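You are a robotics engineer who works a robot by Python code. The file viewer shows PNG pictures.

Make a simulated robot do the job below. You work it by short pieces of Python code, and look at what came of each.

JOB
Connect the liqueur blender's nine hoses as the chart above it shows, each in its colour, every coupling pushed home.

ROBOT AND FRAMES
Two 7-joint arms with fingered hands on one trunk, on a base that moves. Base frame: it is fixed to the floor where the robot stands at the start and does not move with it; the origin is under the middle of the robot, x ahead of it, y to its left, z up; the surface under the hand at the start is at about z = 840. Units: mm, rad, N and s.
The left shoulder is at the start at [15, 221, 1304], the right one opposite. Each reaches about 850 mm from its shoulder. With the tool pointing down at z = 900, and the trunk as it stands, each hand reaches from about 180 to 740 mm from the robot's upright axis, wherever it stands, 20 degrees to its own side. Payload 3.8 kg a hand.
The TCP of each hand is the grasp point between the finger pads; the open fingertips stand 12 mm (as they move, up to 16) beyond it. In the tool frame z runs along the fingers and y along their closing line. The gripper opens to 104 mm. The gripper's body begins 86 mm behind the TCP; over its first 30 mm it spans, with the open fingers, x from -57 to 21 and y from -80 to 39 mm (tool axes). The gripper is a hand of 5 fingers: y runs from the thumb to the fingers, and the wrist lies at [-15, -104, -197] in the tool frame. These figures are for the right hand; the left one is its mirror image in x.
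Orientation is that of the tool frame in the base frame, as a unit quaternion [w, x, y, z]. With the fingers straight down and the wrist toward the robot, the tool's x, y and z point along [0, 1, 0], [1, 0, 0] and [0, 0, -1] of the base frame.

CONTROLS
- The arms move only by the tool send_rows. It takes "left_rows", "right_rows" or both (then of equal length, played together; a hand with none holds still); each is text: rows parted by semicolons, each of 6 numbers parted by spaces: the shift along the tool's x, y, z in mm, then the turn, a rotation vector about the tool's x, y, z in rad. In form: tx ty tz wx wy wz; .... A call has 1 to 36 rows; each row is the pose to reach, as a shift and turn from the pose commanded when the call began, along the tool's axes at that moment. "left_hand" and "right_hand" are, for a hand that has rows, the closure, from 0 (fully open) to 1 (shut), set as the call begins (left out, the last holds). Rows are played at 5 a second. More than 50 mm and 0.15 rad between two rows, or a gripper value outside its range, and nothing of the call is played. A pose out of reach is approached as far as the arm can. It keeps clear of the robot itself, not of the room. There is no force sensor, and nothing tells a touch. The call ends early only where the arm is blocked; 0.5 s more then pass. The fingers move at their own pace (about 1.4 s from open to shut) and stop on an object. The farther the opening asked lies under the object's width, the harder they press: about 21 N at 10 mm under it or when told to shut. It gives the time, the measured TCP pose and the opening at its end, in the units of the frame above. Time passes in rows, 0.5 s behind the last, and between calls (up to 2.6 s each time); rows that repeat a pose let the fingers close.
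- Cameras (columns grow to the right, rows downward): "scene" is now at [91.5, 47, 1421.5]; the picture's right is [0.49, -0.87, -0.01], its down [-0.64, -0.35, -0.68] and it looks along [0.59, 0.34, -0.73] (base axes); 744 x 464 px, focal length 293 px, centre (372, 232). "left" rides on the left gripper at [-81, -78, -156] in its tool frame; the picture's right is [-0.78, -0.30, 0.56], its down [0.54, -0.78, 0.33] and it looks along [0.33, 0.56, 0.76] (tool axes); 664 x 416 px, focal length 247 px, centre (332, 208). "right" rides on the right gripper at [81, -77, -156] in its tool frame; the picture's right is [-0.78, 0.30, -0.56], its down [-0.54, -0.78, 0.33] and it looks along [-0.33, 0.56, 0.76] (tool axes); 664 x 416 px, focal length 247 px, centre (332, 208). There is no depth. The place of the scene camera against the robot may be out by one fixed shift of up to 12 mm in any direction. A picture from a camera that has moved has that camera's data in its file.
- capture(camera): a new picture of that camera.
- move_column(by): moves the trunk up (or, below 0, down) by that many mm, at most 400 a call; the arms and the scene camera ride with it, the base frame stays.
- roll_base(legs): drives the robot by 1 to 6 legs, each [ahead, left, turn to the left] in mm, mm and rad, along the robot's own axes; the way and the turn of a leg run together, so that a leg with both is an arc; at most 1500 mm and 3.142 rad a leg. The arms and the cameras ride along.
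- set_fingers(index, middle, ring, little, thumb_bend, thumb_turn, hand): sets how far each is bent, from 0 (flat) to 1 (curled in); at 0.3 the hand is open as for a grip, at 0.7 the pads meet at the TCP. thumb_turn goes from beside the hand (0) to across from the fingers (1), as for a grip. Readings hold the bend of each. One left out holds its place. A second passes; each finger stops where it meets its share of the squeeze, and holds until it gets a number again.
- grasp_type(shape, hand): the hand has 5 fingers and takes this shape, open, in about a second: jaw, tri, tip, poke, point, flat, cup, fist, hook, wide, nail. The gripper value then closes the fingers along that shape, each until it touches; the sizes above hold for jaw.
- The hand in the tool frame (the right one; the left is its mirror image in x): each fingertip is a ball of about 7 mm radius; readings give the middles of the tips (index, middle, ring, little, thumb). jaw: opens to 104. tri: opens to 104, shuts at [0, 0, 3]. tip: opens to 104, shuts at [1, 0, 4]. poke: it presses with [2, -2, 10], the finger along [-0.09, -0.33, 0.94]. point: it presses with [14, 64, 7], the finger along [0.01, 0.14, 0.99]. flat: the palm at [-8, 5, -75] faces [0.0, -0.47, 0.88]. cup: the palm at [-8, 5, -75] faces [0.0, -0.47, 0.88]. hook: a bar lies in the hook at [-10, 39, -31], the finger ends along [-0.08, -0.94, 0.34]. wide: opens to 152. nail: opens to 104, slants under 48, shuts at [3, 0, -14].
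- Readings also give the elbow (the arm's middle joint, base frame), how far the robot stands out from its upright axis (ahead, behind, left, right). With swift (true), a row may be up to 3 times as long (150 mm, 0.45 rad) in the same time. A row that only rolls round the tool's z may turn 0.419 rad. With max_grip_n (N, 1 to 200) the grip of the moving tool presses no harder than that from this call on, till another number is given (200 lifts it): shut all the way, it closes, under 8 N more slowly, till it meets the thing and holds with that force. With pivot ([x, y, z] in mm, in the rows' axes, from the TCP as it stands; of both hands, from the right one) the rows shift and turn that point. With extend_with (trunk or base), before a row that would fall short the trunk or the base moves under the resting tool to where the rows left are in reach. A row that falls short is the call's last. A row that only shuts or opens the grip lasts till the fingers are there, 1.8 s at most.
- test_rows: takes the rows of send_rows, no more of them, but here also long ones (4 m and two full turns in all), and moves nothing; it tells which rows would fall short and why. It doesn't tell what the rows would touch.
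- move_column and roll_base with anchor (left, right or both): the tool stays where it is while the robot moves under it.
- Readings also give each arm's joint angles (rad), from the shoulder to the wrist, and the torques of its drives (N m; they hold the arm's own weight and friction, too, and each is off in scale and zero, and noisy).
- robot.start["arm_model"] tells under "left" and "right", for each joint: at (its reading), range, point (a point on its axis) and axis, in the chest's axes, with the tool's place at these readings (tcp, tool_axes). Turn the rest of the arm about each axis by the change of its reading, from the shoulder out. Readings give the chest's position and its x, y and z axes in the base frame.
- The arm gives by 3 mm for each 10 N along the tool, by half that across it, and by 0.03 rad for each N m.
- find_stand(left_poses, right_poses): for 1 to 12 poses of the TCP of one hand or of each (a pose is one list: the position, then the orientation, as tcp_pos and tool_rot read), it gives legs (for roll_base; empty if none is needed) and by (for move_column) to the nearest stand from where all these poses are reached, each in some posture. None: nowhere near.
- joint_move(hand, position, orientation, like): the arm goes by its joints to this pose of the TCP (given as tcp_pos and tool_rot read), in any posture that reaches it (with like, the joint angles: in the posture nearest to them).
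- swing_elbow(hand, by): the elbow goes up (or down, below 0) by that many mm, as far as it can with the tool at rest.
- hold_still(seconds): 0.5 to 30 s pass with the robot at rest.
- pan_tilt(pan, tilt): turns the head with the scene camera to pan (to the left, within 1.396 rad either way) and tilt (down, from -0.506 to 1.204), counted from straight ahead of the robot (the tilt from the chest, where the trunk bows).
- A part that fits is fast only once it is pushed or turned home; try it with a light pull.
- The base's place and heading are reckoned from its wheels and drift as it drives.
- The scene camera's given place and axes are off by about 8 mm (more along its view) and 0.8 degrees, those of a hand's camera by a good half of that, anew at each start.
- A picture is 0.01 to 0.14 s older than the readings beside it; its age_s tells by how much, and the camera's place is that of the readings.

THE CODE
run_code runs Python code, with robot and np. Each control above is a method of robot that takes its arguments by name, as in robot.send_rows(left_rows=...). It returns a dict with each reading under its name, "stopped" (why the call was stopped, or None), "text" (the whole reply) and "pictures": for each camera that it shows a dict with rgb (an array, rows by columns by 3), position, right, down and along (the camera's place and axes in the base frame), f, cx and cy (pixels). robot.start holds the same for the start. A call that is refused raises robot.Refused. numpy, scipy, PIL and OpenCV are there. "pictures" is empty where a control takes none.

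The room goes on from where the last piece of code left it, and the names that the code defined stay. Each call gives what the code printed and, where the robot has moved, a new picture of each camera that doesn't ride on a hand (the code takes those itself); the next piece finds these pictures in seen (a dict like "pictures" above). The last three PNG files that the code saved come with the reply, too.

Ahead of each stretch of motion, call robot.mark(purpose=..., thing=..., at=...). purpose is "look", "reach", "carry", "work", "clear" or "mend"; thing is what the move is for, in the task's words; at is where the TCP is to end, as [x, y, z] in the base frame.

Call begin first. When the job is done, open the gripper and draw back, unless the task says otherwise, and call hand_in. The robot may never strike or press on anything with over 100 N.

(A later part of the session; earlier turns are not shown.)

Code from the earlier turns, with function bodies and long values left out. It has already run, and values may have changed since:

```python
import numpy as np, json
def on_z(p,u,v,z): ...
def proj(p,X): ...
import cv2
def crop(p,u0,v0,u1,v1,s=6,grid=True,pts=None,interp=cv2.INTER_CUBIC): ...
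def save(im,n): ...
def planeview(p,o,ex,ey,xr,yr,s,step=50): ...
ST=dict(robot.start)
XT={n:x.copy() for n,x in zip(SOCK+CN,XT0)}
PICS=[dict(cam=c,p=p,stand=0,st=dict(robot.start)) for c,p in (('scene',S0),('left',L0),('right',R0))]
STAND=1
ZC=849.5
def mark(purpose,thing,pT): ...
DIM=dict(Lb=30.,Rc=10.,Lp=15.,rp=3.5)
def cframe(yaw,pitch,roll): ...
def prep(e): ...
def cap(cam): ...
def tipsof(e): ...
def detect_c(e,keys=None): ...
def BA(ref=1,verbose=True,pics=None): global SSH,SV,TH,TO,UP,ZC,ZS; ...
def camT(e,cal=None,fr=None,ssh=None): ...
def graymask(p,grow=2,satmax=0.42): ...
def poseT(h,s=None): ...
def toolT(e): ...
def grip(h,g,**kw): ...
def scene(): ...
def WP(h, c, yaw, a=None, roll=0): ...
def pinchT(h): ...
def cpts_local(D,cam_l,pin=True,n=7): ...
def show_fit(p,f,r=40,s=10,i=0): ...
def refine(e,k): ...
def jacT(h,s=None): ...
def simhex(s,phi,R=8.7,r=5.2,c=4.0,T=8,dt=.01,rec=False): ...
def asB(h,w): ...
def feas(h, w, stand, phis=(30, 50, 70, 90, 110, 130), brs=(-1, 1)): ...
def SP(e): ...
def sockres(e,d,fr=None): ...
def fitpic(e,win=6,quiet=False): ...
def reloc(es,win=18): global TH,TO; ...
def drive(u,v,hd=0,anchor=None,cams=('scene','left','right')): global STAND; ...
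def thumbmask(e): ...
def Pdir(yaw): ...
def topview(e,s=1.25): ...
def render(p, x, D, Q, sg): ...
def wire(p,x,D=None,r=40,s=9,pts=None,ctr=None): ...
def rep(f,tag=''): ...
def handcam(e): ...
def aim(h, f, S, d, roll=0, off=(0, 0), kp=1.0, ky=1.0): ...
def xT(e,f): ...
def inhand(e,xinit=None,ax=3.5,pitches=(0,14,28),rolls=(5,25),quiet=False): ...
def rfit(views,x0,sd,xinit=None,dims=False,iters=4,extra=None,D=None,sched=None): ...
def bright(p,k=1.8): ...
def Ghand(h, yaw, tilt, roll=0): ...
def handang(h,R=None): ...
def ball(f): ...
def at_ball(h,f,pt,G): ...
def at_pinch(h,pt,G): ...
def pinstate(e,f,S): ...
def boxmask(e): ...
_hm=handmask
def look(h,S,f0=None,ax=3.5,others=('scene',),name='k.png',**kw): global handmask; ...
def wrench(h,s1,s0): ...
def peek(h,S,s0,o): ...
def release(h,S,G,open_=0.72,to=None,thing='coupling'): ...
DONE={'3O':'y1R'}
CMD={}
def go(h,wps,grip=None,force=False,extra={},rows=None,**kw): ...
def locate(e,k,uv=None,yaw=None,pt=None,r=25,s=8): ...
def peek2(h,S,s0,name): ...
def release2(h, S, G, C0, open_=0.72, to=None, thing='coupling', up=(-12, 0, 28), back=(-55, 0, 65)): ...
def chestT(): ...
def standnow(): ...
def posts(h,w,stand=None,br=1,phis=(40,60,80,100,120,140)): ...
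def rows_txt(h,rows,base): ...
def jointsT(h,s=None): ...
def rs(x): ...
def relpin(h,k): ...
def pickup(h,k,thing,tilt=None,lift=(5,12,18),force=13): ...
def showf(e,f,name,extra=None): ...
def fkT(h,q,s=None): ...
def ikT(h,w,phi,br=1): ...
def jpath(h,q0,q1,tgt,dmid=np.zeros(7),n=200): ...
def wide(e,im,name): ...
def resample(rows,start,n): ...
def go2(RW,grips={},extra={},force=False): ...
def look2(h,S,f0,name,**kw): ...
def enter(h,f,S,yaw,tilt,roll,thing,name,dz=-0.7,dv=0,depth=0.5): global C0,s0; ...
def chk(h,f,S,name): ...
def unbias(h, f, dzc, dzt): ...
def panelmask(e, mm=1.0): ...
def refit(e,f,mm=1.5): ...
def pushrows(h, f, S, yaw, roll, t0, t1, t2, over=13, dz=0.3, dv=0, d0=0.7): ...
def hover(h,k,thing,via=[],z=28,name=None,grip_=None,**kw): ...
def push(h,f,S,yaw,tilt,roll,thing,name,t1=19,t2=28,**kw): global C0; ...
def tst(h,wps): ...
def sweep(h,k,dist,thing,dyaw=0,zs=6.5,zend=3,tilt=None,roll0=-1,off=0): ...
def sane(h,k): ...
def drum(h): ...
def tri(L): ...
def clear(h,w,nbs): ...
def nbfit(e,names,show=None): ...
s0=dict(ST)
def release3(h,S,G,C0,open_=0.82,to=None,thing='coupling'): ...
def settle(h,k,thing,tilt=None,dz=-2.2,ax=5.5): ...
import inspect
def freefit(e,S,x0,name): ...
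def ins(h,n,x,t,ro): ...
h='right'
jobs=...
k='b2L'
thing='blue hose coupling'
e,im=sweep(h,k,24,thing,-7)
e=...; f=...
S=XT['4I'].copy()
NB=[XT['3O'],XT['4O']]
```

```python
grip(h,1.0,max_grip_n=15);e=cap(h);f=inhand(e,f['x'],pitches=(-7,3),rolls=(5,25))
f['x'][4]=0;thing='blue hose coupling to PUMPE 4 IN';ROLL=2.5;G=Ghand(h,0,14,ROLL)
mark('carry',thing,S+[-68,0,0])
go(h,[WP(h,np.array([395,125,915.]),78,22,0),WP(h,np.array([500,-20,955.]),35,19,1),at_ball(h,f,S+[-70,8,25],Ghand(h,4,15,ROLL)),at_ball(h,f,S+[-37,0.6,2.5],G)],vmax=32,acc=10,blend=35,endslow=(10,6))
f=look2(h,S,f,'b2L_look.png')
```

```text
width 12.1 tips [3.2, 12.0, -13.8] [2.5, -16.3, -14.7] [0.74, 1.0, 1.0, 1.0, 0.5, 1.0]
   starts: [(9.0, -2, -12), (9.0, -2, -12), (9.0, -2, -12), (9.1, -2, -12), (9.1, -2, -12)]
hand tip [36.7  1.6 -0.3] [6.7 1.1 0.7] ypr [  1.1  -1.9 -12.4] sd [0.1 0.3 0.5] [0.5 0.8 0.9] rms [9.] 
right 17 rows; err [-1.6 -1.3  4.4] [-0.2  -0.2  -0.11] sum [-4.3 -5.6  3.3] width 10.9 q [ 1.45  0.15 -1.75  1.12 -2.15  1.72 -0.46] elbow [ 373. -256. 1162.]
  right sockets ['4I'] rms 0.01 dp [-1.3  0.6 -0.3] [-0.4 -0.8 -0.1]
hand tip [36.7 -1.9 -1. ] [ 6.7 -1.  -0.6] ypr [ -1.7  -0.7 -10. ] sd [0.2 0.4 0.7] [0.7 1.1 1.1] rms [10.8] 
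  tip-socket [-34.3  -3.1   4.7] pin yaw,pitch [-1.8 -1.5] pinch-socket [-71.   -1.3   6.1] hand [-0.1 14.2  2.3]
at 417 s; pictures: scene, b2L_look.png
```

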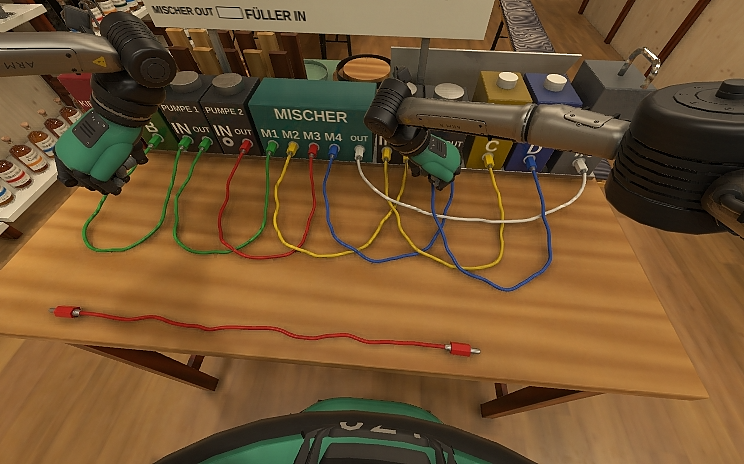

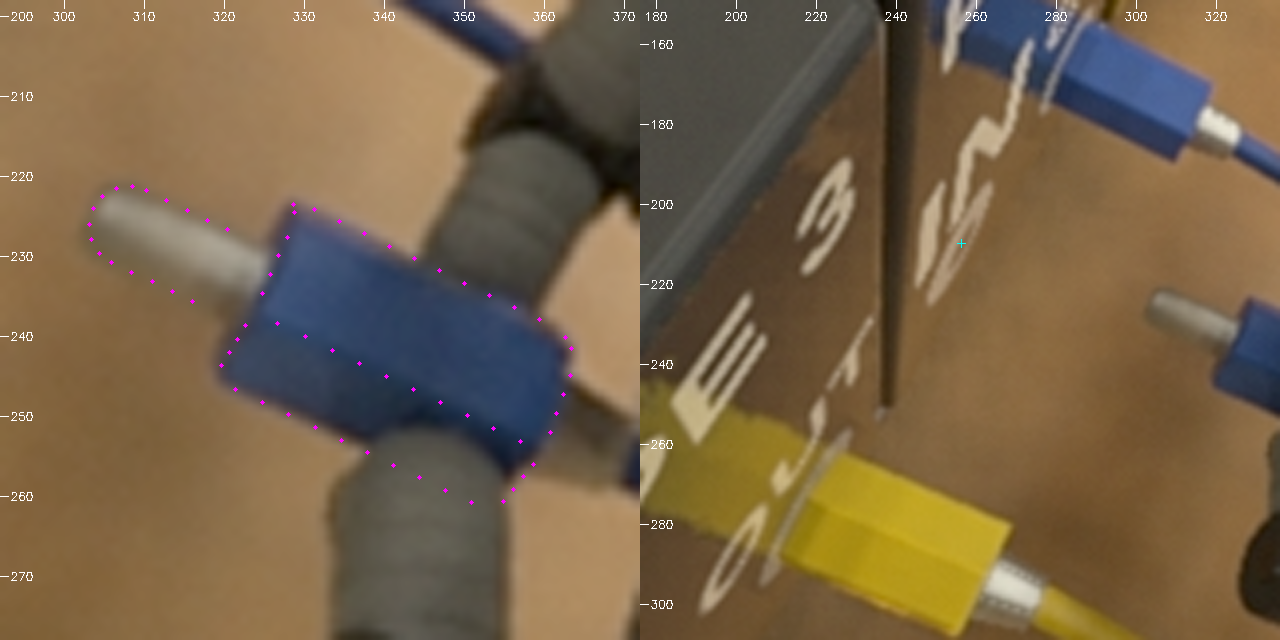

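```python
e0=f['e'];nbfit(e0,['3O','4O'],'b2L_nb.png')
def chk2(h,f,S,name):
    e=fitpic(cap(h),quiet=True)
    if not e['sock']: e['dp']=f['e']['dp'].copy()
    d=pinstate(e,f,S);print(wrench(h,ST,s0),ST[h+'_fingertips'][0],ST[h+'_fingertips'][4])
    p=camT(e);x=xT(e,f);q=proj(p,x[:3]+cframe(*x[3:])[:,0]*7)
    save(np.concatenate([crop(bright(p,1.5),q[0]-80,q[1]-80,q[0]+80,q[1]+80,4,pts=proj(p,S))[:640,:640],wire(bright(p,1.5),x,None,40,8,pts=proj(p,S))],1),name);return e,d
s0=dict(ST);G=Ghand(h,1.2,15,ROLL);mark('carry',thing,S+[-41,0,0])
go(h,[at_ball(h,f,S+[-20,0.3,1.3],G),at_ball(h,f,S+[-8,0.3,0.8],G)],vmax=8,acc=4,blend=4)
e,d=chk2(h,f,S,'b2L_near.png')
```

```text
3O offset [-0.5  0.4  0. ] roll 32.0 [9.9]
4O offset [-0.2 -0.   0. ] roll 35.0 [8.5]
right 6 rows; err [-0.6 -1.6 -0.8] [-0.2   0.09 -0.14] sum [-4.9 -7.2  2.5] width 11.0 q [ 1.44  0.06 -1.76  0.92 -2.17  1.64 -0.56] elbow [ 374. -227. 1156.]
  tip-socket [-3.8 -0.1 -0.3] pin yaw,pitch [-0.6 -0.8] pinch-socket [-40.5   1.    0.7] hand [ 1.1 14.9  2.4]
[ 0.8 -0.7 -1.8] [3.5, 12.3, -13.0] [2.9, -13.6, -16.2]
at 418 s; pictures: scene, b2L_nb.png, b2L_near.png
```

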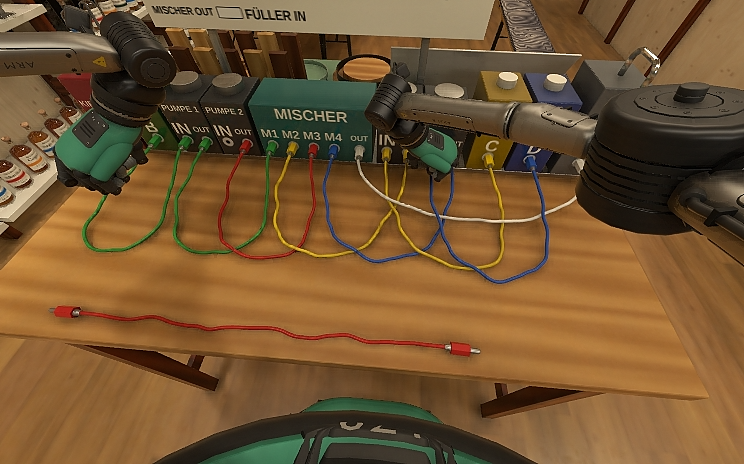

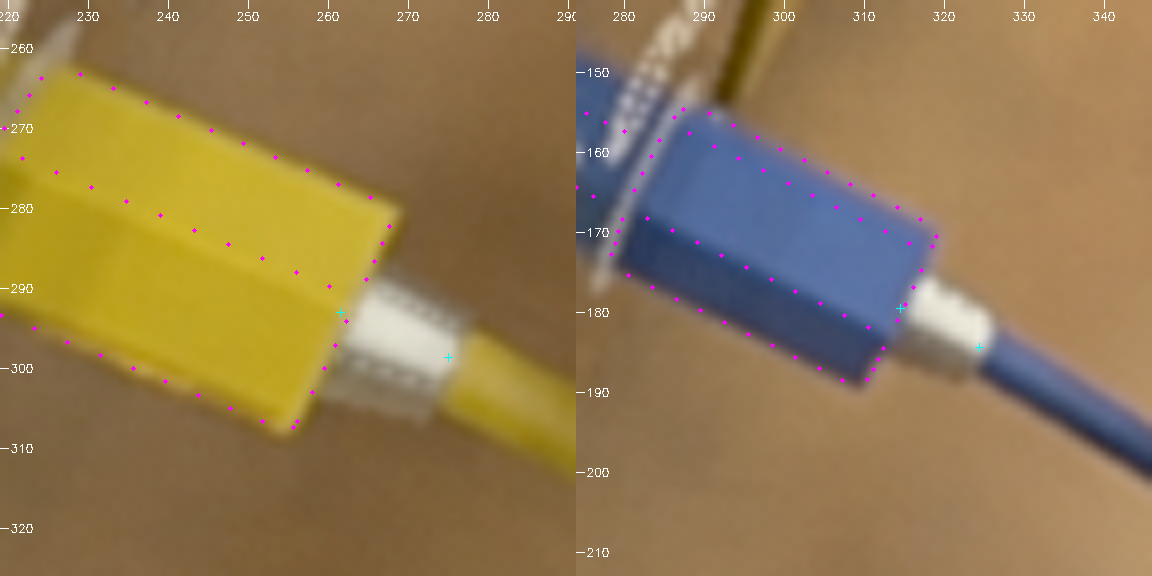

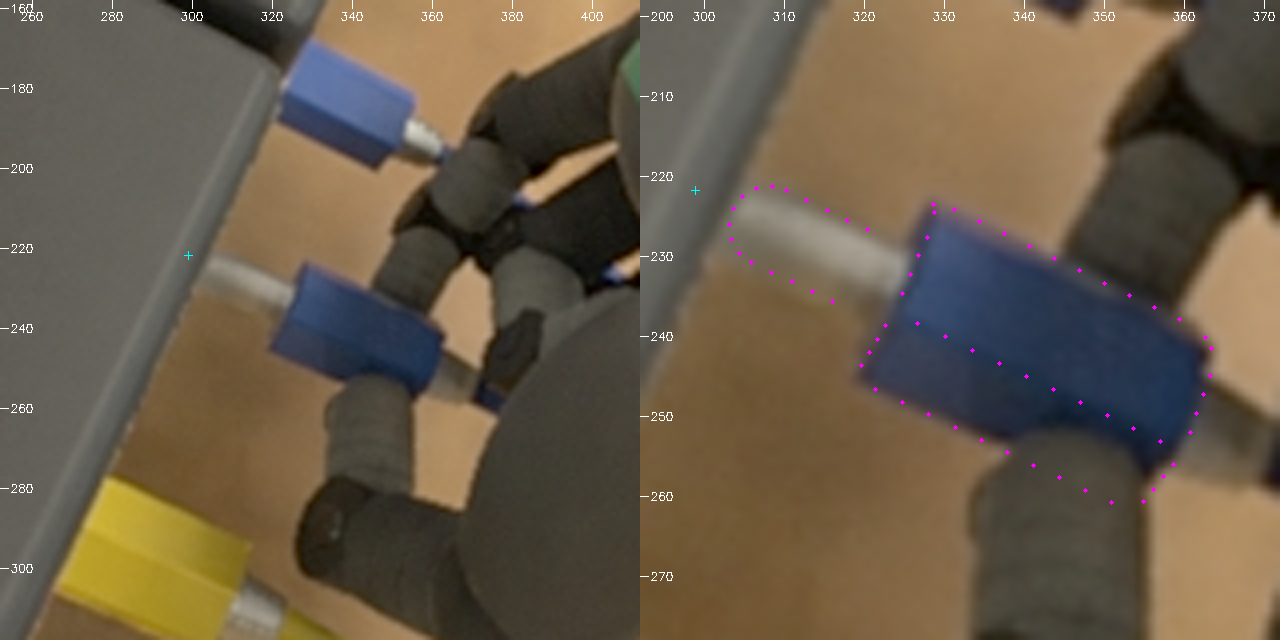

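```python
s0=dict(ST);mark('work',thing,S+[-32,0,0])
go(h,None,rows=[at_ball(h,f,S+[x,0.3,0.9],G) for x in(-5,-1.5,1.3)])
e,d=chk2(h,f,S,'b2L_enter.png')
```

```text
right 3 rows; err [-4.5 -0.5  0.2] [0.32 0.21 0.34] sum [-9.4 -7.7  2.7] width 11.2 q [ 1.44  0.05 -1.76  0.88 -2.17  1.62 -0.58] elbow [ 370. -220. 1161.]
  tip-socket [1.5 1.2 1.2] pin yaw,pitch [-0.2 -0.9] pinch-socket [-35.2   2.1   2.4] hand [ 1.5 14.8  2.9]
[ 4.7  0.7 -0.3] [3.5, 12.3, -13.0] [2.5, -14.0, -15.4]
at 419 s; pictures: scene, b2L_enter.png
```

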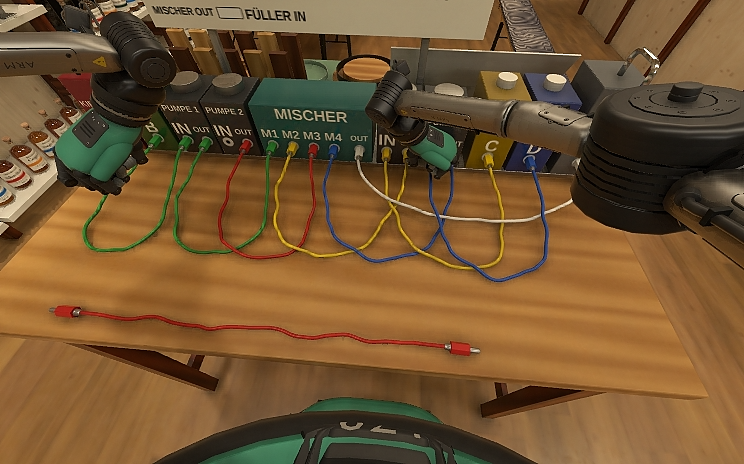

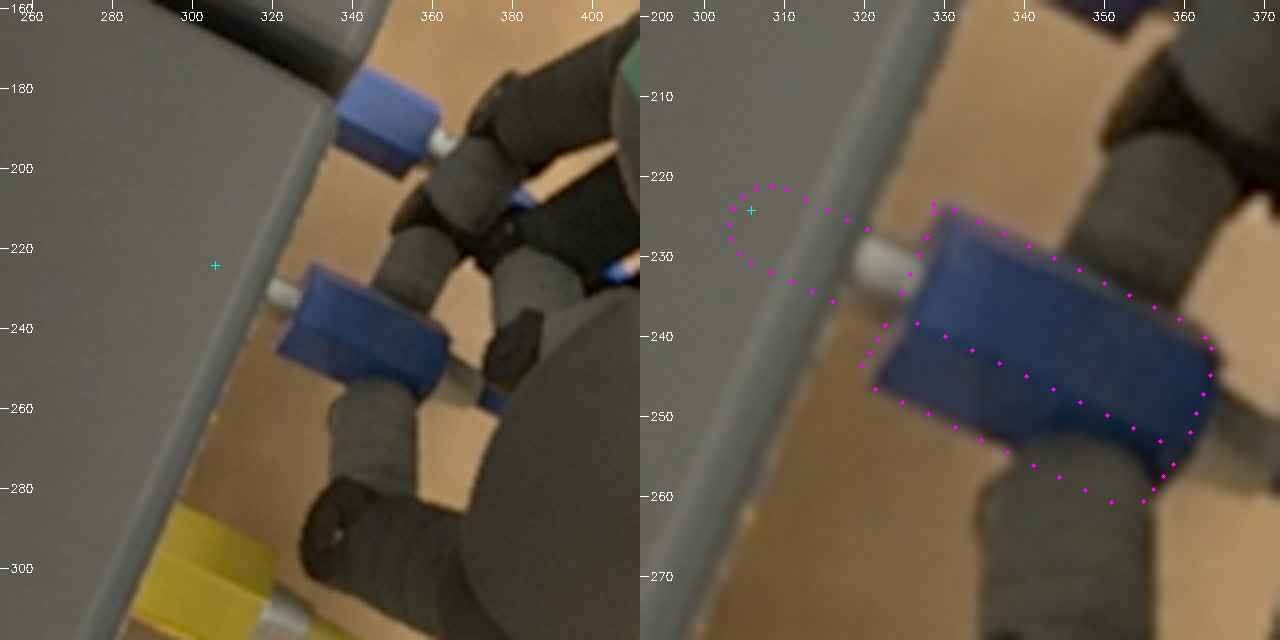

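```python
nbfit(e,['3O','4O'],'b2L_nb2.png');nbfit(PICS[-2] if PICS[-2]['cam']==h else PICS[-3],['3O','4O'])
en=[x for x in PICS if x['cam']==h][-2]
handmask=lambda x:_hm(x)|boxmask(x)
try:
    g=inhand(en,f['x'],pitches=(-4,4),rolls=(5,15));pinstate(en,g,S)
finally: handmask=_hm
es=fitpic(cap('scene'),quiet=True);p=camT(es);q=proj(p,S);save(crop(bright(p,1.6),q[0]-35,q[1]-30,q[0]+35,q[1]+35,10,pts=proj(p,np.array([S,S-[16,0,0]]))),'b2L_sc.png')
```

```text
3O offset [-0.3  0.9  0. ] roll 32.0 [9.6]
4O offset [0.4 0.1 0. ] roll 35.0 [13.9]
3O offset [-0.1  0.7  0. ] roll 33.0 [10.6]
4O offset [0.6 0.4 0. ] roll 35.0 [8.5]
   starts: [(12.5, -1, -11), (12.5, -1, -11), (12.5, -1, -11), (12.5, -1, -11), (12.6, -1, -11)]
hand tip [36.5 -2.2 -1.8] [ 6.5 -1.4 -1.3] ypr [ -1.6  -0.8 -10.8] sd [0.2 0.4 0.7] [0.7 1.1 1.1] rms [12.5] 
  tip-socket [-3.9 -0.4 -1.1] pin yaw,pitch [-0.5 -1. ] pinch-socket [-40.5   1.    0.7] hand [ 1.1 14.9  2.4]
at 419 s; pictures: b2L_nb2.png, b2L_sc.png
```

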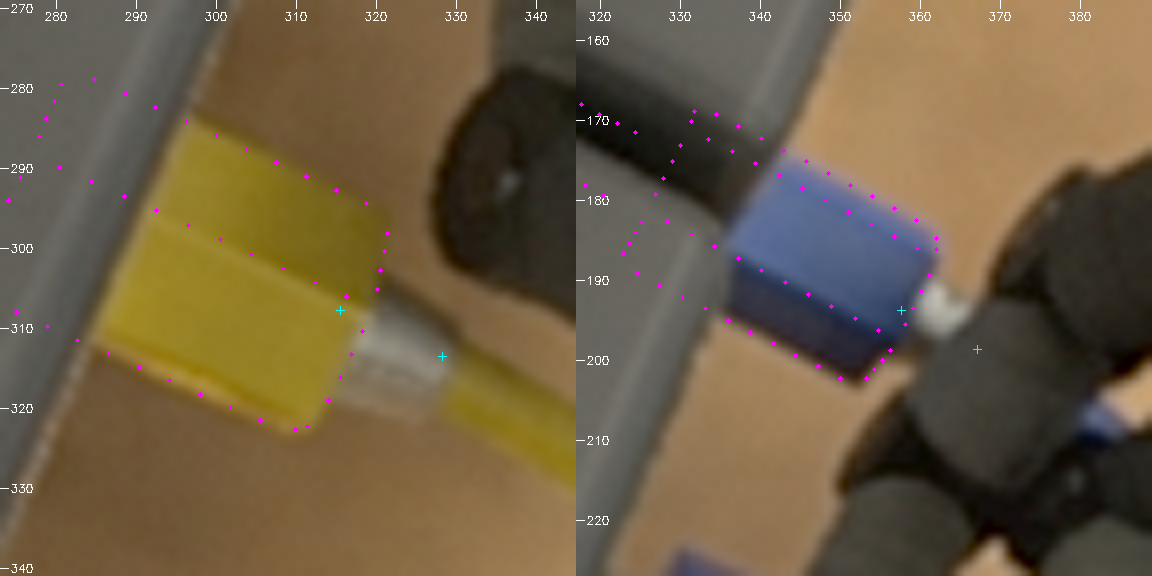

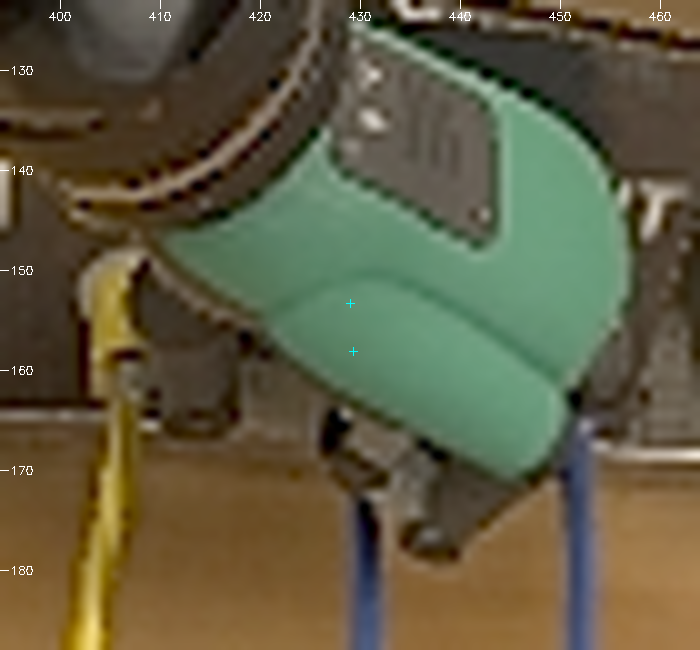

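```python
def nbfree(e,names):
    p=camT(e);h=e['cam'];m=handmask(e)|boxmask(e)
    for n in names:
        x0=np.r_[XT[n]-[14,0,0],0,0,0];C=[]
        for rl in(0,.35,.7):
            xi=x0.copy();xi[5]=rl;D=dict(DIM);D['Lp']=0.5
            C.append(rfit([(p,m|panelmask(e,3),h)],xi,np.array([3,5,8,.01,.01,1]),iters=4,D=D))
        g=min(C,key=lambda g:g['rms'][0]);print(' ',n,'offset',(g['x'][:3]-x0[:3]).round(1),'ypr',np.degrees(g['x'][3:]).round(1),np.round(g['rms'],1),np.round(g.get('sd',0),2))
RP=[x for x in PICS if x['cam']==h]
for x in RP[-3:]: print(x['st']['clock']);nbfree(x,['3O','4O'])
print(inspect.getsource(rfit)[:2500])
```

```text
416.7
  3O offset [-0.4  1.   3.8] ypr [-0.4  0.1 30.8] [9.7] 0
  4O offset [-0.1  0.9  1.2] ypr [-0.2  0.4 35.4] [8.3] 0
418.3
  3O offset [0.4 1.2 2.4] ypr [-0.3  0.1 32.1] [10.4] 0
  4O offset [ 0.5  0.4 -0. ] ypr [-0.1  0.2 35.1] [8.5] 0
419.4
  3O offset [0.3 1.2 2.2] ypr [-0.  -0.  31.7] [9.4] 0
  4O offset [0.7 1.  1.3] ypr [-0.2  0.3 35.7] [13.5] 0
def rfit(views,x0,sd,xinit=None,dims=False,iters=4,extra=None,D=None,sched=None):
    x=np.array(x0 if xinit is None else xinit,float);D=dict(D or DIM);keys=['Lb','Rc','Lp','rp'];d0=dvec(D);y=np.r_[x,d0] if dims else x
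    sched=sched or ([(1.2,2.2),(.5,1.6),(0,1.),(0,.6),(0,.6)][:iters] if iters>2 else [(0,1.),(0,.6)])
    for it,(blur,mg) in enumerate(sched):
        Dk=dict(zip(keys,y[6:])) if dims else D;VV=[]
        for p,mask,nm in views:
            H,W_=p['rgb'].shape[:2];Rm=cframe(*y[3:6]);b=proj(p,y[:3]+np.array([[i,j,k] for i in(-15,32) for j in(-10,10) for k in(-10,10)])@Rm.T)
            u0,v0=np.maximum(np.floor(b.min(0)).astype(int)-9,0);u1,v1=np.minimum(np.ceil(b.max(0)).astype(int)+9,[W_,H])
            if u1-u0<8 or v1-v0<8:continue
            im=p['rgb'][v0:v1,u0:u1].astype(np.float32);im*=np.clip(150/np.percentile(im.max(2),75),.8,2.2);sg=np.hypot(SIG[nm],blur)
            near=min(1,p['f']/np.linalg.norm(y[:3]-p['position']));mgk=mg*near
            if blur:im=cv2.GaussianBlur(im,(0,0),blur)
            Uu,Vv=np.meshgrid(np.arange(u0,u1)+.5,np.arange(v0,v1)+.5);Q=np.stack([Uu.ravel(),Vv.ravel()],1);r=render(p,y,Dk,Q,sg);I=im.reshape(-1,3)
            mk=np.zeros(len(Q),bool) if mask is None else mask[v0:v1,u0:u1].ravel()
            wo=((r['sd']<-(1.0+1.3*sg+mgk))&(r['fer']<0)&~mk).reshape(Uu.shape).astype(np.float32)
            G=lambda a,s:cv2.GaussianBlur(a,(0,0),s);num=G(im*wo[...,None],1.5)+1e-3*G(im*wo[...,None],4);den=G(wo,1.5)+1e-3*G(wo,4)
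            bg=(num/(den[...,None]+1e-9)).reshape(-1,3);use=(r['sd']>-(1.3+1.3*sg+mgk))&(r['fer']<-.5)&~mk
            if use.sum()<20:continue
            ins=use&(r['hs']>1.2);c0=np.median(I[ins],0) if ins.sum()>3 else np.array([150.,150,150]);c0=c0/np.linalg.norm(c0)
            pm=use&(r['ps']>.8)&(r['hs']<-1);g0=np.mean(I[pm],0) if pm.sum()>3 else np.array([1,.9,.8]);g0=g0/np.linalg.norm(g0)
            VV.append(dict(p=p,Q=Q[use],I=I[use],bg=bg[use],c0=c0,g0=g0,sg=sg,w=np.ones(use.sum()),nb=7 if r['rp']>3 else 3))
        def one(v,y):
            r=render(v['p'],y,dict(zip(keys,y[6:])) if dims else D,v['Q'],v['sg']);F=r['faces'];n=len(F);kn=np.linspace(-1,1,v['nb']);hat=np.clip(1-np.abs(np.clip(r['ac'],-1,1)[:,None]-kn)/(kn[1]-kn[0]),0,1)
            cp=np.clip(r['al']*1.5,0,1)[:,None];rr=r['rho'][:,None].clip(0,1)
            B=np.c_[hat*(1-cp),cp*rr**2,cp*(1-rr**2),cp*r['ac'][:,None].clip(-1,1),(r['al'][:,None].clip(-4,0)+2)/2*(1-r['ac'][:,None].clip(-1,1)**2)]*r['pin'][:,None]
at 419 s; pictures: none, as the robot has not moved
```

```python
d=np.array([-3.3,0.9,0.3]);mark('mend',thing,S+[-32,0,0])
go(h,None,rows=[at_ball(h,f,S+np.array(x)+d,G) for x in((-3,0.2,0.6),(-5,-1.0,-1.0),(-3,-1.1,-1.3),(-0.5,-1.1,-1.3),(1.3,-1.1,-1.3))])
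e,d=chk2(h,f,S,'b2L_enter2.png')
```

```text
right 5 rows; err [-0.  -1.6  0.4] [-0.17 -0.4  -0.14] sum [-9.4 -9.3  3.1] width 11.3 q [ 1.43  0.04 -1.76  0.87 -2.17  1.62 -0.57] elbow [ 373. -221. 1159.]
  tip-socket [ 2.5 -0.9 -1. ] pin yaw,pitch [-0.6 -0.4] pinch-socket [-34.2   0.2  -0.2] hand [ 1.1 15.4  2.4]
[ 0.8 -0.3  0.1] [3.1, 12.3, -13.1] [2.3, -15.0, -14.6]
at 421 s; pictures: scene, b2L_enter2.png
```

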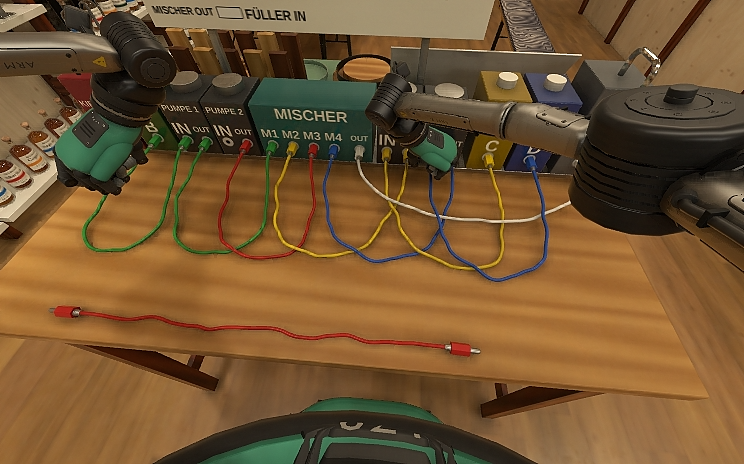

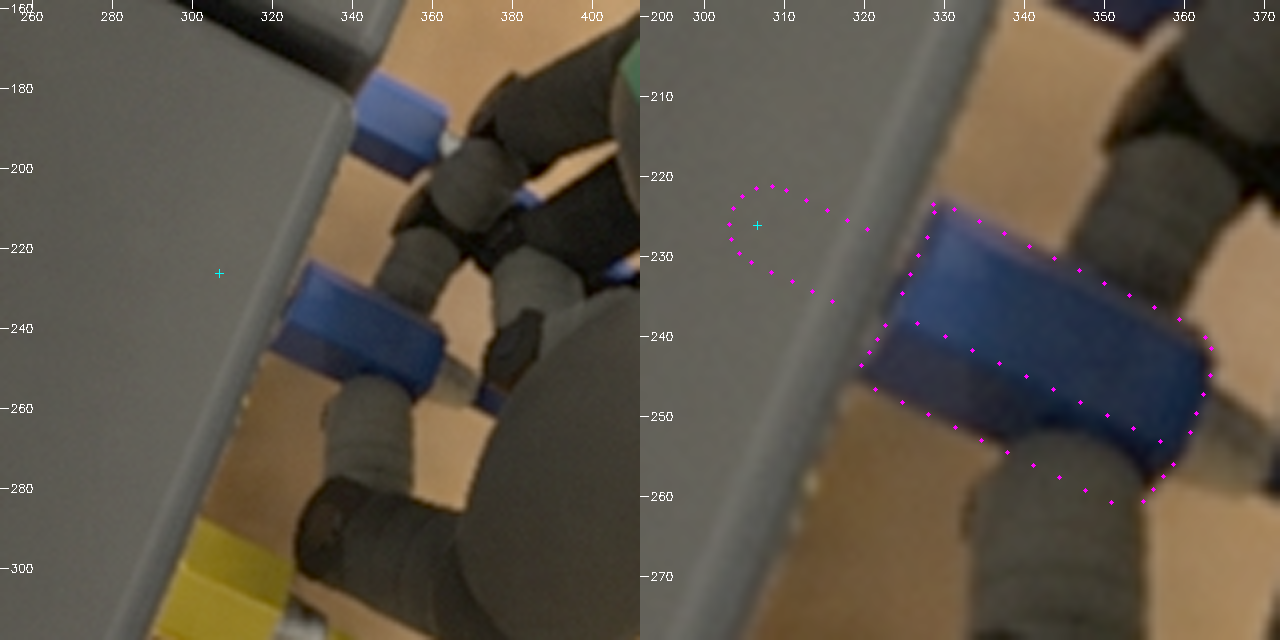

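```python
C0=CMD[h].copy();mark('work',thing,S+[-17,0,0]);dp0=f['e']['dp'].copy()
rows=[at_pinch(h,S+np.array(x),Ghand(h,0.8,t,ROLL)) for x,t in (((-31.5,0.3,0.1),15.4),((-28,0.5,0.6),16),((-24.5,0.6,1.1),17),((-20.5,0.8,1.5),18),((-16,1,1.7),19),((-11,1,1.8),20),((-7.5,1,1.8),21),((-6,1,1.8),22))]
go(h,None,rows=rows,grip=1.0,extra=dict(max_grip_n=200))
e=cap(h);e['dp']=dp0.copy();print('pinch',(pinchT(h)-S).round(1),handang(h).round(1),wrench(h,ST,s0),ST[h+'_fingertips'][0],ST[h+'_fingertips'][4])
p=camT(e);save(crop(bright(p,1.5),270,165,420,330,6,pts=proj(p,np.array([X_-[d_,0,0] for X_ in [S]+NB for d_ in(0,28)]))),'b2L_push.png')
nbfit(e,['4I'],'b2L_push_fit.png')
```

```text
right 8 rows; err [-10.2  -0.6   1.5] [-0.42  0.42 -0.59] sum [-19.6  -9.9   4.6] width 9.4 q [ 1.42 -0.01 -1.79  0.78 -2.22  1.54 -0.52] elbow [ 371. -208. 1157.]
pinch [-14.8   1.6   2.7] [ 0.3 21.6  2.1] [23.1  2.8 -3.6] [3.1, 12.3, -13.1] [-2.9, -13.5, -16.2]
4I offset [ 0.4 -0.6  0. ] roll 46.0 [15.]
at 423 s; pictures: scene, b2L_push.png, b2L_push_fit.png
```

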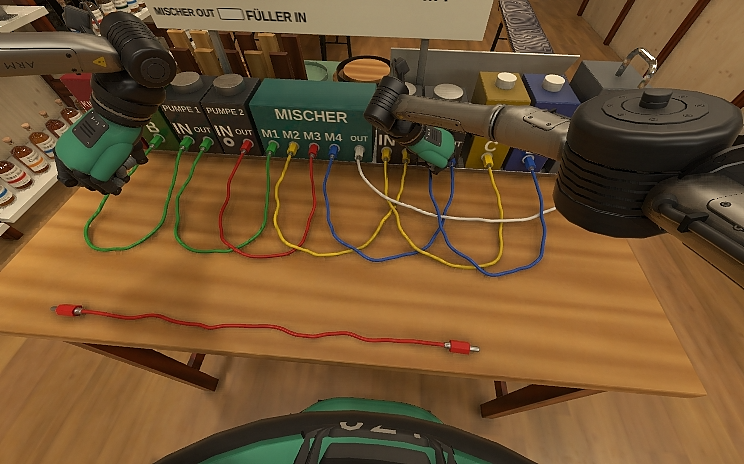

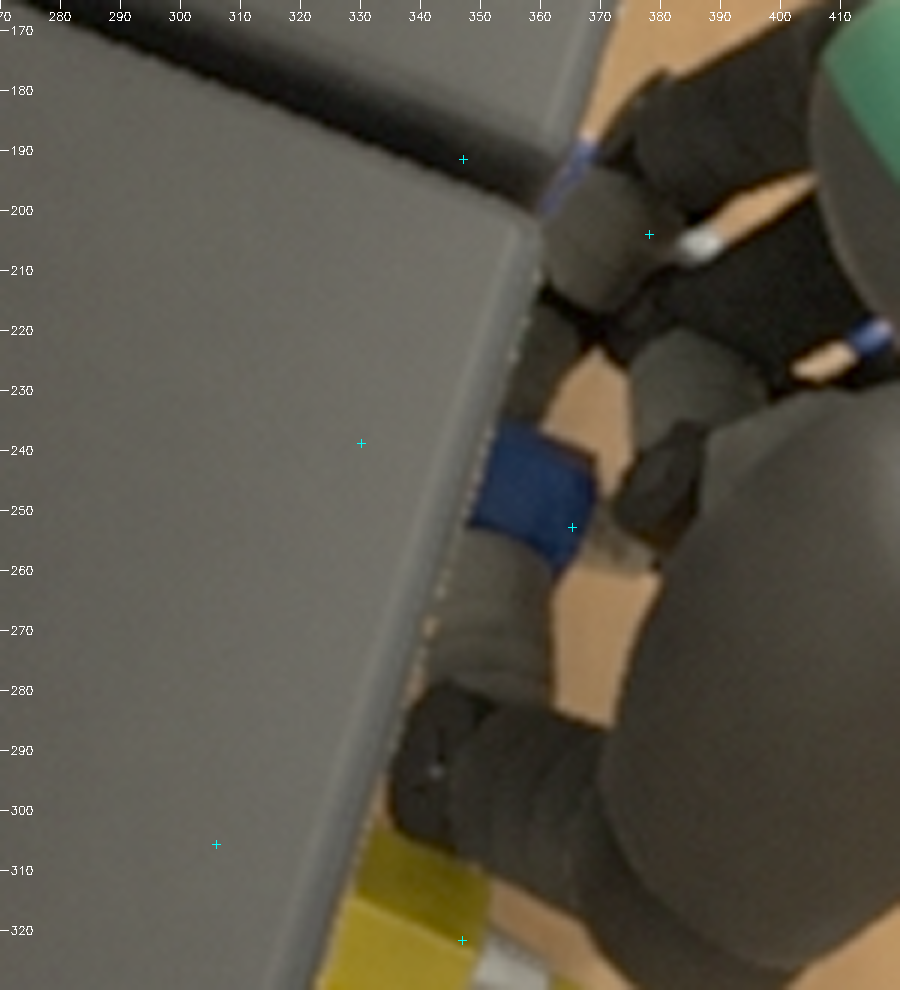

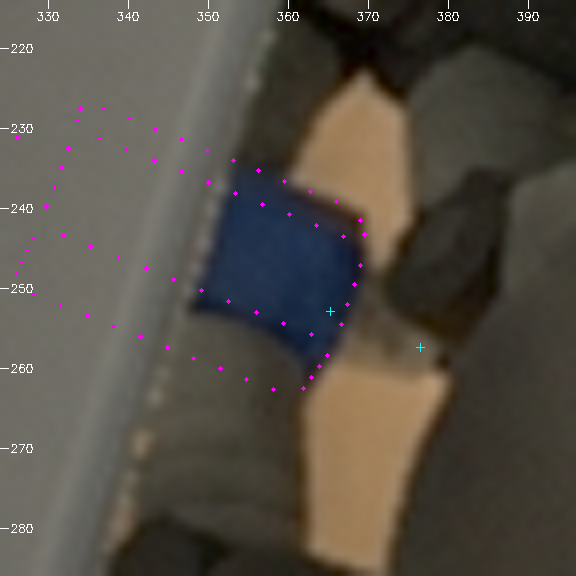

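```python
DONE['4I']='b2L'
release3(h,S,Ghand(h,0.8,22,ROLL),C0,open_=0.82,to=[WP(h,np.array([545,-330,1000.]),-10,22,0)],thing='blue hose coupling')
e=cap(h);e['dp']=dp0.copy();nbfit(e,['4I','4O','C','D','F'],'right_ver.png');save(bright(e['p'],1.3)['rgb'],'right_park.png')
jobs={'r2L':WP('left',np.array([304,490,847.]),88,22,-1),'r2Lh':WP('left',np.array([304,490,910.]),88,22,-1),'far':WP('left',np.array([380,730,915.]),68,22,0),'A':ins('left','A',-33,23,7),'A2':ins('left','A',-8,28,7),
'r2R':WP('left',np.array([305,170,847.]),-97,22,-1),'r2Rh':WP('left',np.array([305,170,910.]),-97,22,-1),'r2R2':WP('left',np.array([305,145,847.]),-92,22,-1),'2I':ins('left','2I',-45,14,3),'2I2':ins('left','2I',-6,22,4)}
for st in [(58,280),(58,310),(58,340),(40,280),(40,310),(25,300)]:
    print('stand',st,[(n,(lambda r:r if r=='far' else r[1].replace(' phi','/').replace(' q2=',' '))(feas('left',w,(st[0],st[1],0.,1203),phis=(70,90,110,130),brs=(1,)))) for n,w in jobs.items()])
```

```text
right 18 rows; err [ 8.9 -2.3 -2.4] [ 0.48 -0.51  0.51] sum [-10.7 -12.2   2.2] width 18.5 q [ 1.64  1.   -1.75  1.97 -2.22  1.86 -0.34] elbow [ 268. -466. 1215.]
Traceback (most recent call last):
  File "code221", line 3, in <module>
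    e=cap(h);e['dp']=dp0.copy();nbfit(e,['4I','4O','C','D','F'],'right_ver.png');save(bright(e['p'],1.3)['rgb'],'right_park.png')
                                ~~~~~^^^^^^^^^^^^^^^^^^^^^^^^^^^^^^^^^^^^^^^^^^^
  File "code150", line 8, in nbfit
    g=min(C,key=lambda g:g['rms'][0]);print(n,'offset',(g['x'][:3]-x0[:3]).round(1),'roll',np.degrees(g['x'][5]).round(),np.round(g['rms'],1));out.append(g['x'][:3]-x0[:3])
  File "code150", line 8, in <lambda>
    g=min(C,key=lambda g:g['rms'][0]);print(n,'offset',(g['x'][:3]-x0[:3]).round(1),'roll',np.degrees(g['x'][5]).round(),np.round(g['rms'],1));out.append(g['x'][:3]-x0[:3])
                         ~~~~~~~~^^^
IndexError: list index out of range
at 427 s; pictures: scene
```

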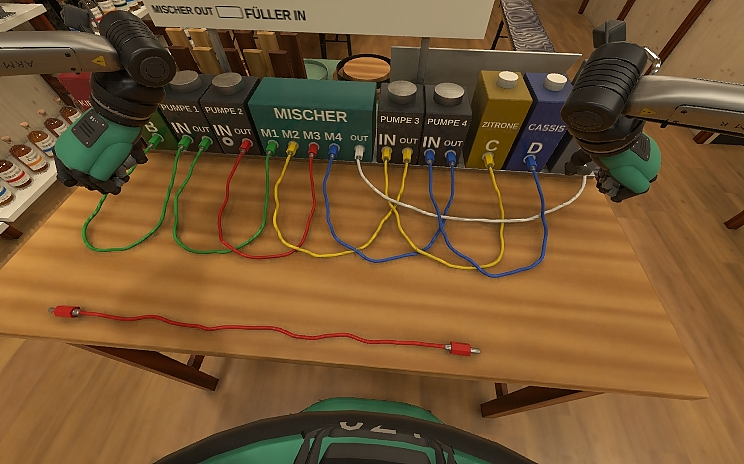

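```python
for n in ['4O','C','D','F']:
    try:nbfit(e,[n])
    except Exception as ex:print(n,'not seen')
save(cv2.resize(bright(e['p'],1.3)['rgb'],None,fx=2,fy=2,interpolation=2),'right_park.png')
es=fitpic(cap('scene'),quiet=True);p=camT(es)
save(crop(bright(p,1.4),345,130,550,180,7,pts=proj(p,np.array([XT[n]-[28,0,0] for n in DONE]))),'scene_right.png')
jobs={'r2L':WP('left',np.array([304,490,847.]),88,22,-1),'r2Lh':WP('left',np.array([304,490,910.]),88,22,-1),'far':WP('left',np.array([380,730,915.]),68,22,0),'A':ins('left','A',-33,23,7),'A2':ins('left','A',-8,28,7),
'r2R':WP('left',np.array([305,170,847.]),-97,22,-1),'r2Rh':WP('left',np.array([305,170,910.]),-97,22,-1),'r2R2':WP('left',np.array([305,145,847.]),-92,22,-1),'2I':ins('left','2I',-45,14,3),'2I2':ins('left','2I',-6,22,4)}
for st in [(58,280),(58,310),(58,340),(40,280),(40,310),(25,300)]:
    print('stand',st,[(n,(lambda r:r if r=='far' else r[1].replace(' phi','/').replace(' q2=',' '))(feas('left',w,(st[0],st[1],0.,1203),phis=(70,90,110,130),brs=(1,)))) for n,w in jobs.items()])
```

```text
4O not seen
C offset [-0.1  0.6 -0. ] roll 43.0 [9.7]
D offset [0.5 0.6 0. ] roll -14.0 [9.5]
F offset [ 0.5  0.6 -0. ] roll 31.0 [8.3]
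stand (58, 280) [('r2L', 'm0.38/110 0.69 d379'), ('r2Lh', 'm0.38/110 0.75 d352'), ('far', 'm0.39/130 2.18 d385'), ('A', 'm0.52/110 0.77 d508'), ('A2', 'm0.54/110 0.73 d522'), ('r2R', 'm0.15/130 -0.19 d323'), ('r2Rh', 'm0.15/110 0.10 d290'), ('r2R2', 'm0.16/110 -0.09 d345'), ('2I', 'm0.40/110 0.08 d569'), ('2I2', 'm0.44/110 0.04 d584')]
stand (58, 310) [('r2L', 'm0.40/110 0.59 d388'), ('r2Lh', 'm0.41/110 0.65 d361'), ('far', 'm0.34/130 2.23 d378'), ('A', 'm0.53/110 0.72 d507'), ('A2', 'm0.54/110 0.68 d520'), ('r2R', 'm0.14/130 -0.26 d345'), ('r2Rh', 'm0.24/110 0.00 d315'), ('r2R2', 'm0.21/110 -0.17 d369'), ('2I', 'm0.38/110 -0.02 d582'), ('2I2', 'm0.36/90 -0.04 d596')]
stand (58, 340) [('r2L', 'm0.42/110 0.50 d399'), ('r2Lh', 'm0.43/110 0.55 d373'), ('far', 'm0.29/130 2.28 d373'), ('A', 'm0.54/110 0.66 d508'), ('A2', 'm0.55/110 0.62 d521'), ('r2R', 'm0.17/110 -0.14 d369'), ('r2Rh', 'm0.32/110 -0.08 d340'), ('r2R2', 'm0.15/110 -0.25 d394'), ('2I', 'm0.28/90 -0.10 d596'), ('2I2', 'm0.22/90 -0.18 d610')]
stand (40, 280) [('r2L', 'm0.40/110 0.68 d394'), ('r2Lh', 'm0.36/110 0.73 d368'), ('far', 'm0.37/130 2.20 d402'), ('A', 'm0.54/110 0.72 d526'), ('A2', 'm0.56/110 0.68 d539'), ('r2R', 'm0.14/130 -0.14 d330'), ('r2Rh', 'm0.17/110 0.14 d298'), ('r2R2', 'm0.16/130 -0.25 d351'), ('2I', 'm0.43/110 0.03 d585'), ('2I2', 'm0.40/90 -0.00 d600')]
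stand (40, 310) [('r2L', 'm0.42/110 0.58 d403'), ('r2Lh', 'm0.38/110 0.64 d377'), ('far', 'm0.32/130 2.25 d395'), ('A', 'm0.55/110 0.67 d525'), ('A2', 'm0.56/110 0.63 d538'), ('r2R', 'm0.18/130 -0.22 d352'), ('r2Rh', 'm0.26/110 0.05 d322'), ('r2R2', 'm0.21/110 -0.13 d375'), ('2I', 'm0.32/110 -0.08 d597'), ('2I2', 'm0.26/90 -0.14 d612')]
stand (25, 300) [('r2L', 'm0.43/110 0.60 d412'), ('r2Lh', 'm0.35/110 0.66 d387'), ('far', 'm0.31/130 2.25 d411'), ('A', 'm0.56/110 0.64 d539'), ('A2', 'm0.57/110 0.60 d552'), ('r2R', 'm0.18/130 -0.16 d350'), ('r2Rh', 'm0.26/130 -0.07 d320'), ('r2R2', 'm0.18/110 -0.07 d372'), ('2I', 'm0.32/90 -0.08 d606'), ('2I2', 'm0.16/90 -0.24 d621')]
at 427 s; pictures: right_park.png, scene_right.png
```

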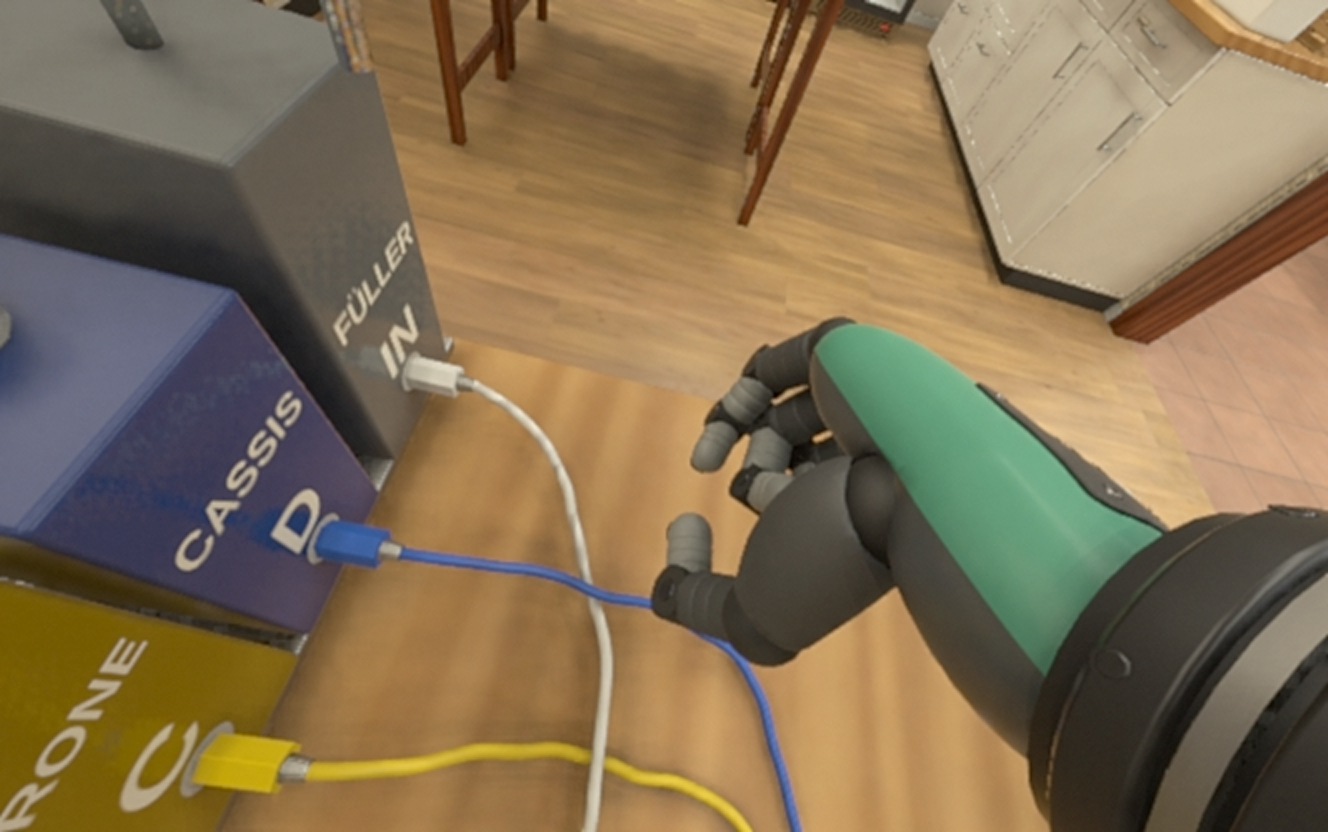

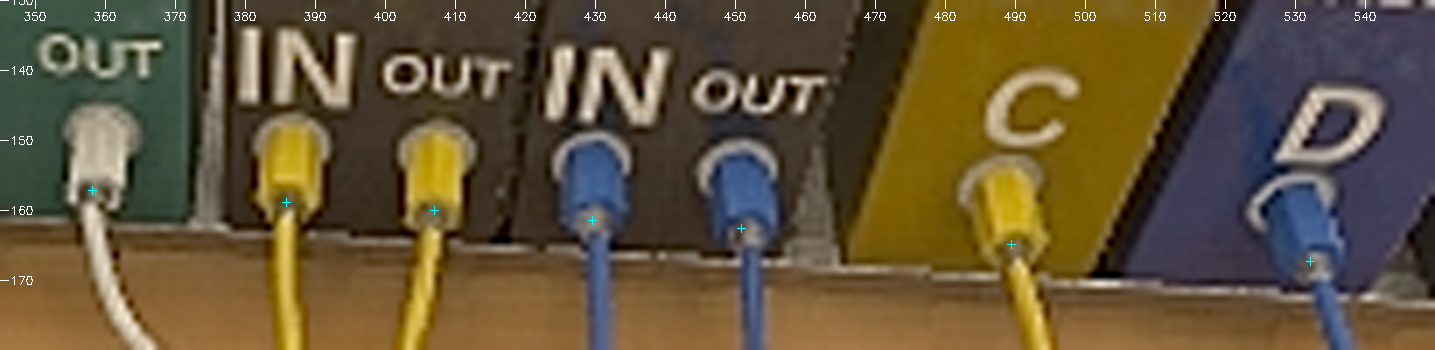

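```python
old=[x for x in PICS if x['cam']=='scene' and x['stand']==STAND-1]
eo=[x for x in old if abs(x['st']['clock']-378)<2][0];po=camT(eo)
print([ (uv,on_z(po,*uv,0).round()) for uv in[(52,236),(20,262),(150,122),(190,58)]])
save(crop(bright(po,1.3),0,0,260,300,3),'shelf_old.png')
es=fitpic(cap('scene'),quiet=True);print(locate(es,'r2L',pt=(304,495),yaw=88,r=20,s=16).shape)
print(feas('left',poseT('left'),(52,305,0,1203),brs=(1,)),ST['stands out'])
```

```text
[((52, 236), array([ 939., 1993.,    0.])), ((20, 262), array([ 773., 2038.,    0.])), ((150, 122), array([1980., 2018.,    0.])), ((190, 58), array([2993., 2183.,    0.]))]
r2L [303.7 495.8 849.1] yaw 89.7 moved [-0.6  0.6] rms [9.9]
(640, 640, 3)
{1: 'm0.17 phi130 q2=0.15 d490'} [516.0, 386.0, 543.0, 522.0]
at 427 s; pictures: shelf_old.png
```

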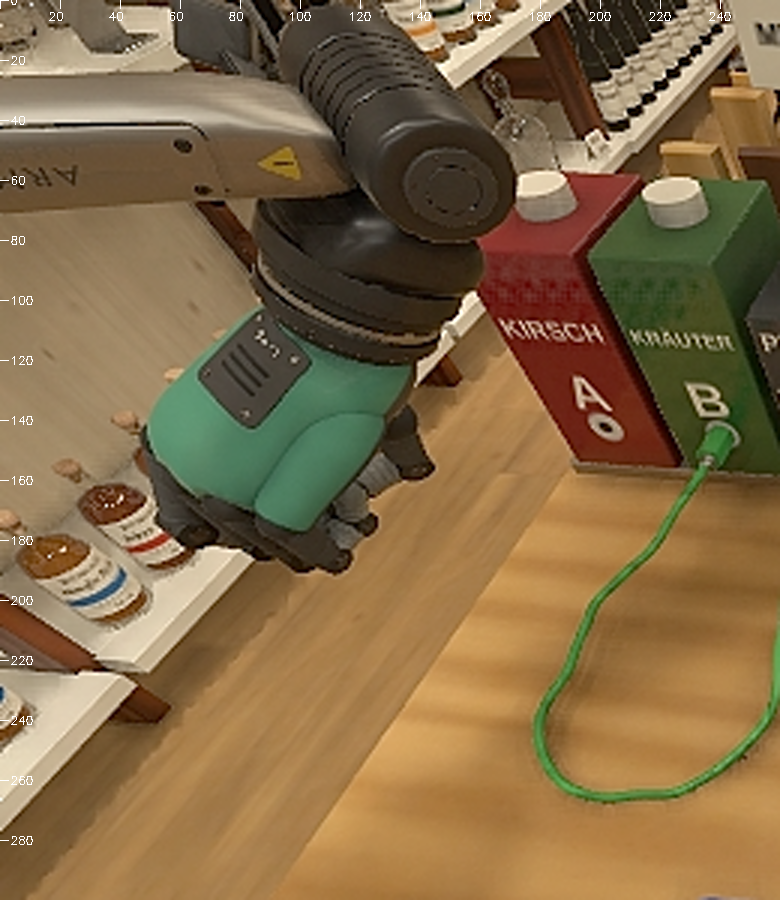

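```python
h='left';k='r2L';thing='red hose coupling'
mark('reach',thing,pinchT(h))
try: ES=drive(54,303,0,anchor='left')
except Exception as ex: print('reloc',repr(ex))
print(standnow(),pinchT('right'),pinchT('left'),ST['stopped'],np.round(ST['left_joint angles'],2))
es=fitpic(cap('scene'))
ims=[locate(es,'r2L',r=20,s=16),locate(es,'r2R',r=20,s=16)];save(np.concatenate(ims,1),'r2L_loc.png')
```

```text
scene 1 rms 0.0 [-0. -0. -0.] [ 0. -0.  0.]
frame shift [ 0.114  -3.1367 -0.003 ] robot at [ 54. 313.] -0.2
(np.float64(53.93753316763181), np.float64(312.8971987837947), np.float64(-0.24543949832876033), 1203) [540.84824533  -8.41981729 997.74972972] [ 481.17146713  420.47354103 1000.01523081] None [ 1.76  0.25 -1.9   1.5  -1.34  2.02  0.72]
  scene sockets ['A'] rms 0.0 dp [-0. -0. -0.] [ 0. -0.  0.]
r2L [303.6 496.4 849.1] yaw 89.4 moved [-0.1  0.6] rms [9.3]
r2R [ 297.2 -136.7  849.1] yaw -92.6 moved [-4.2  1.4] rms [10.6]
at 434 s; pictures: scene, r2L_loc.png
```

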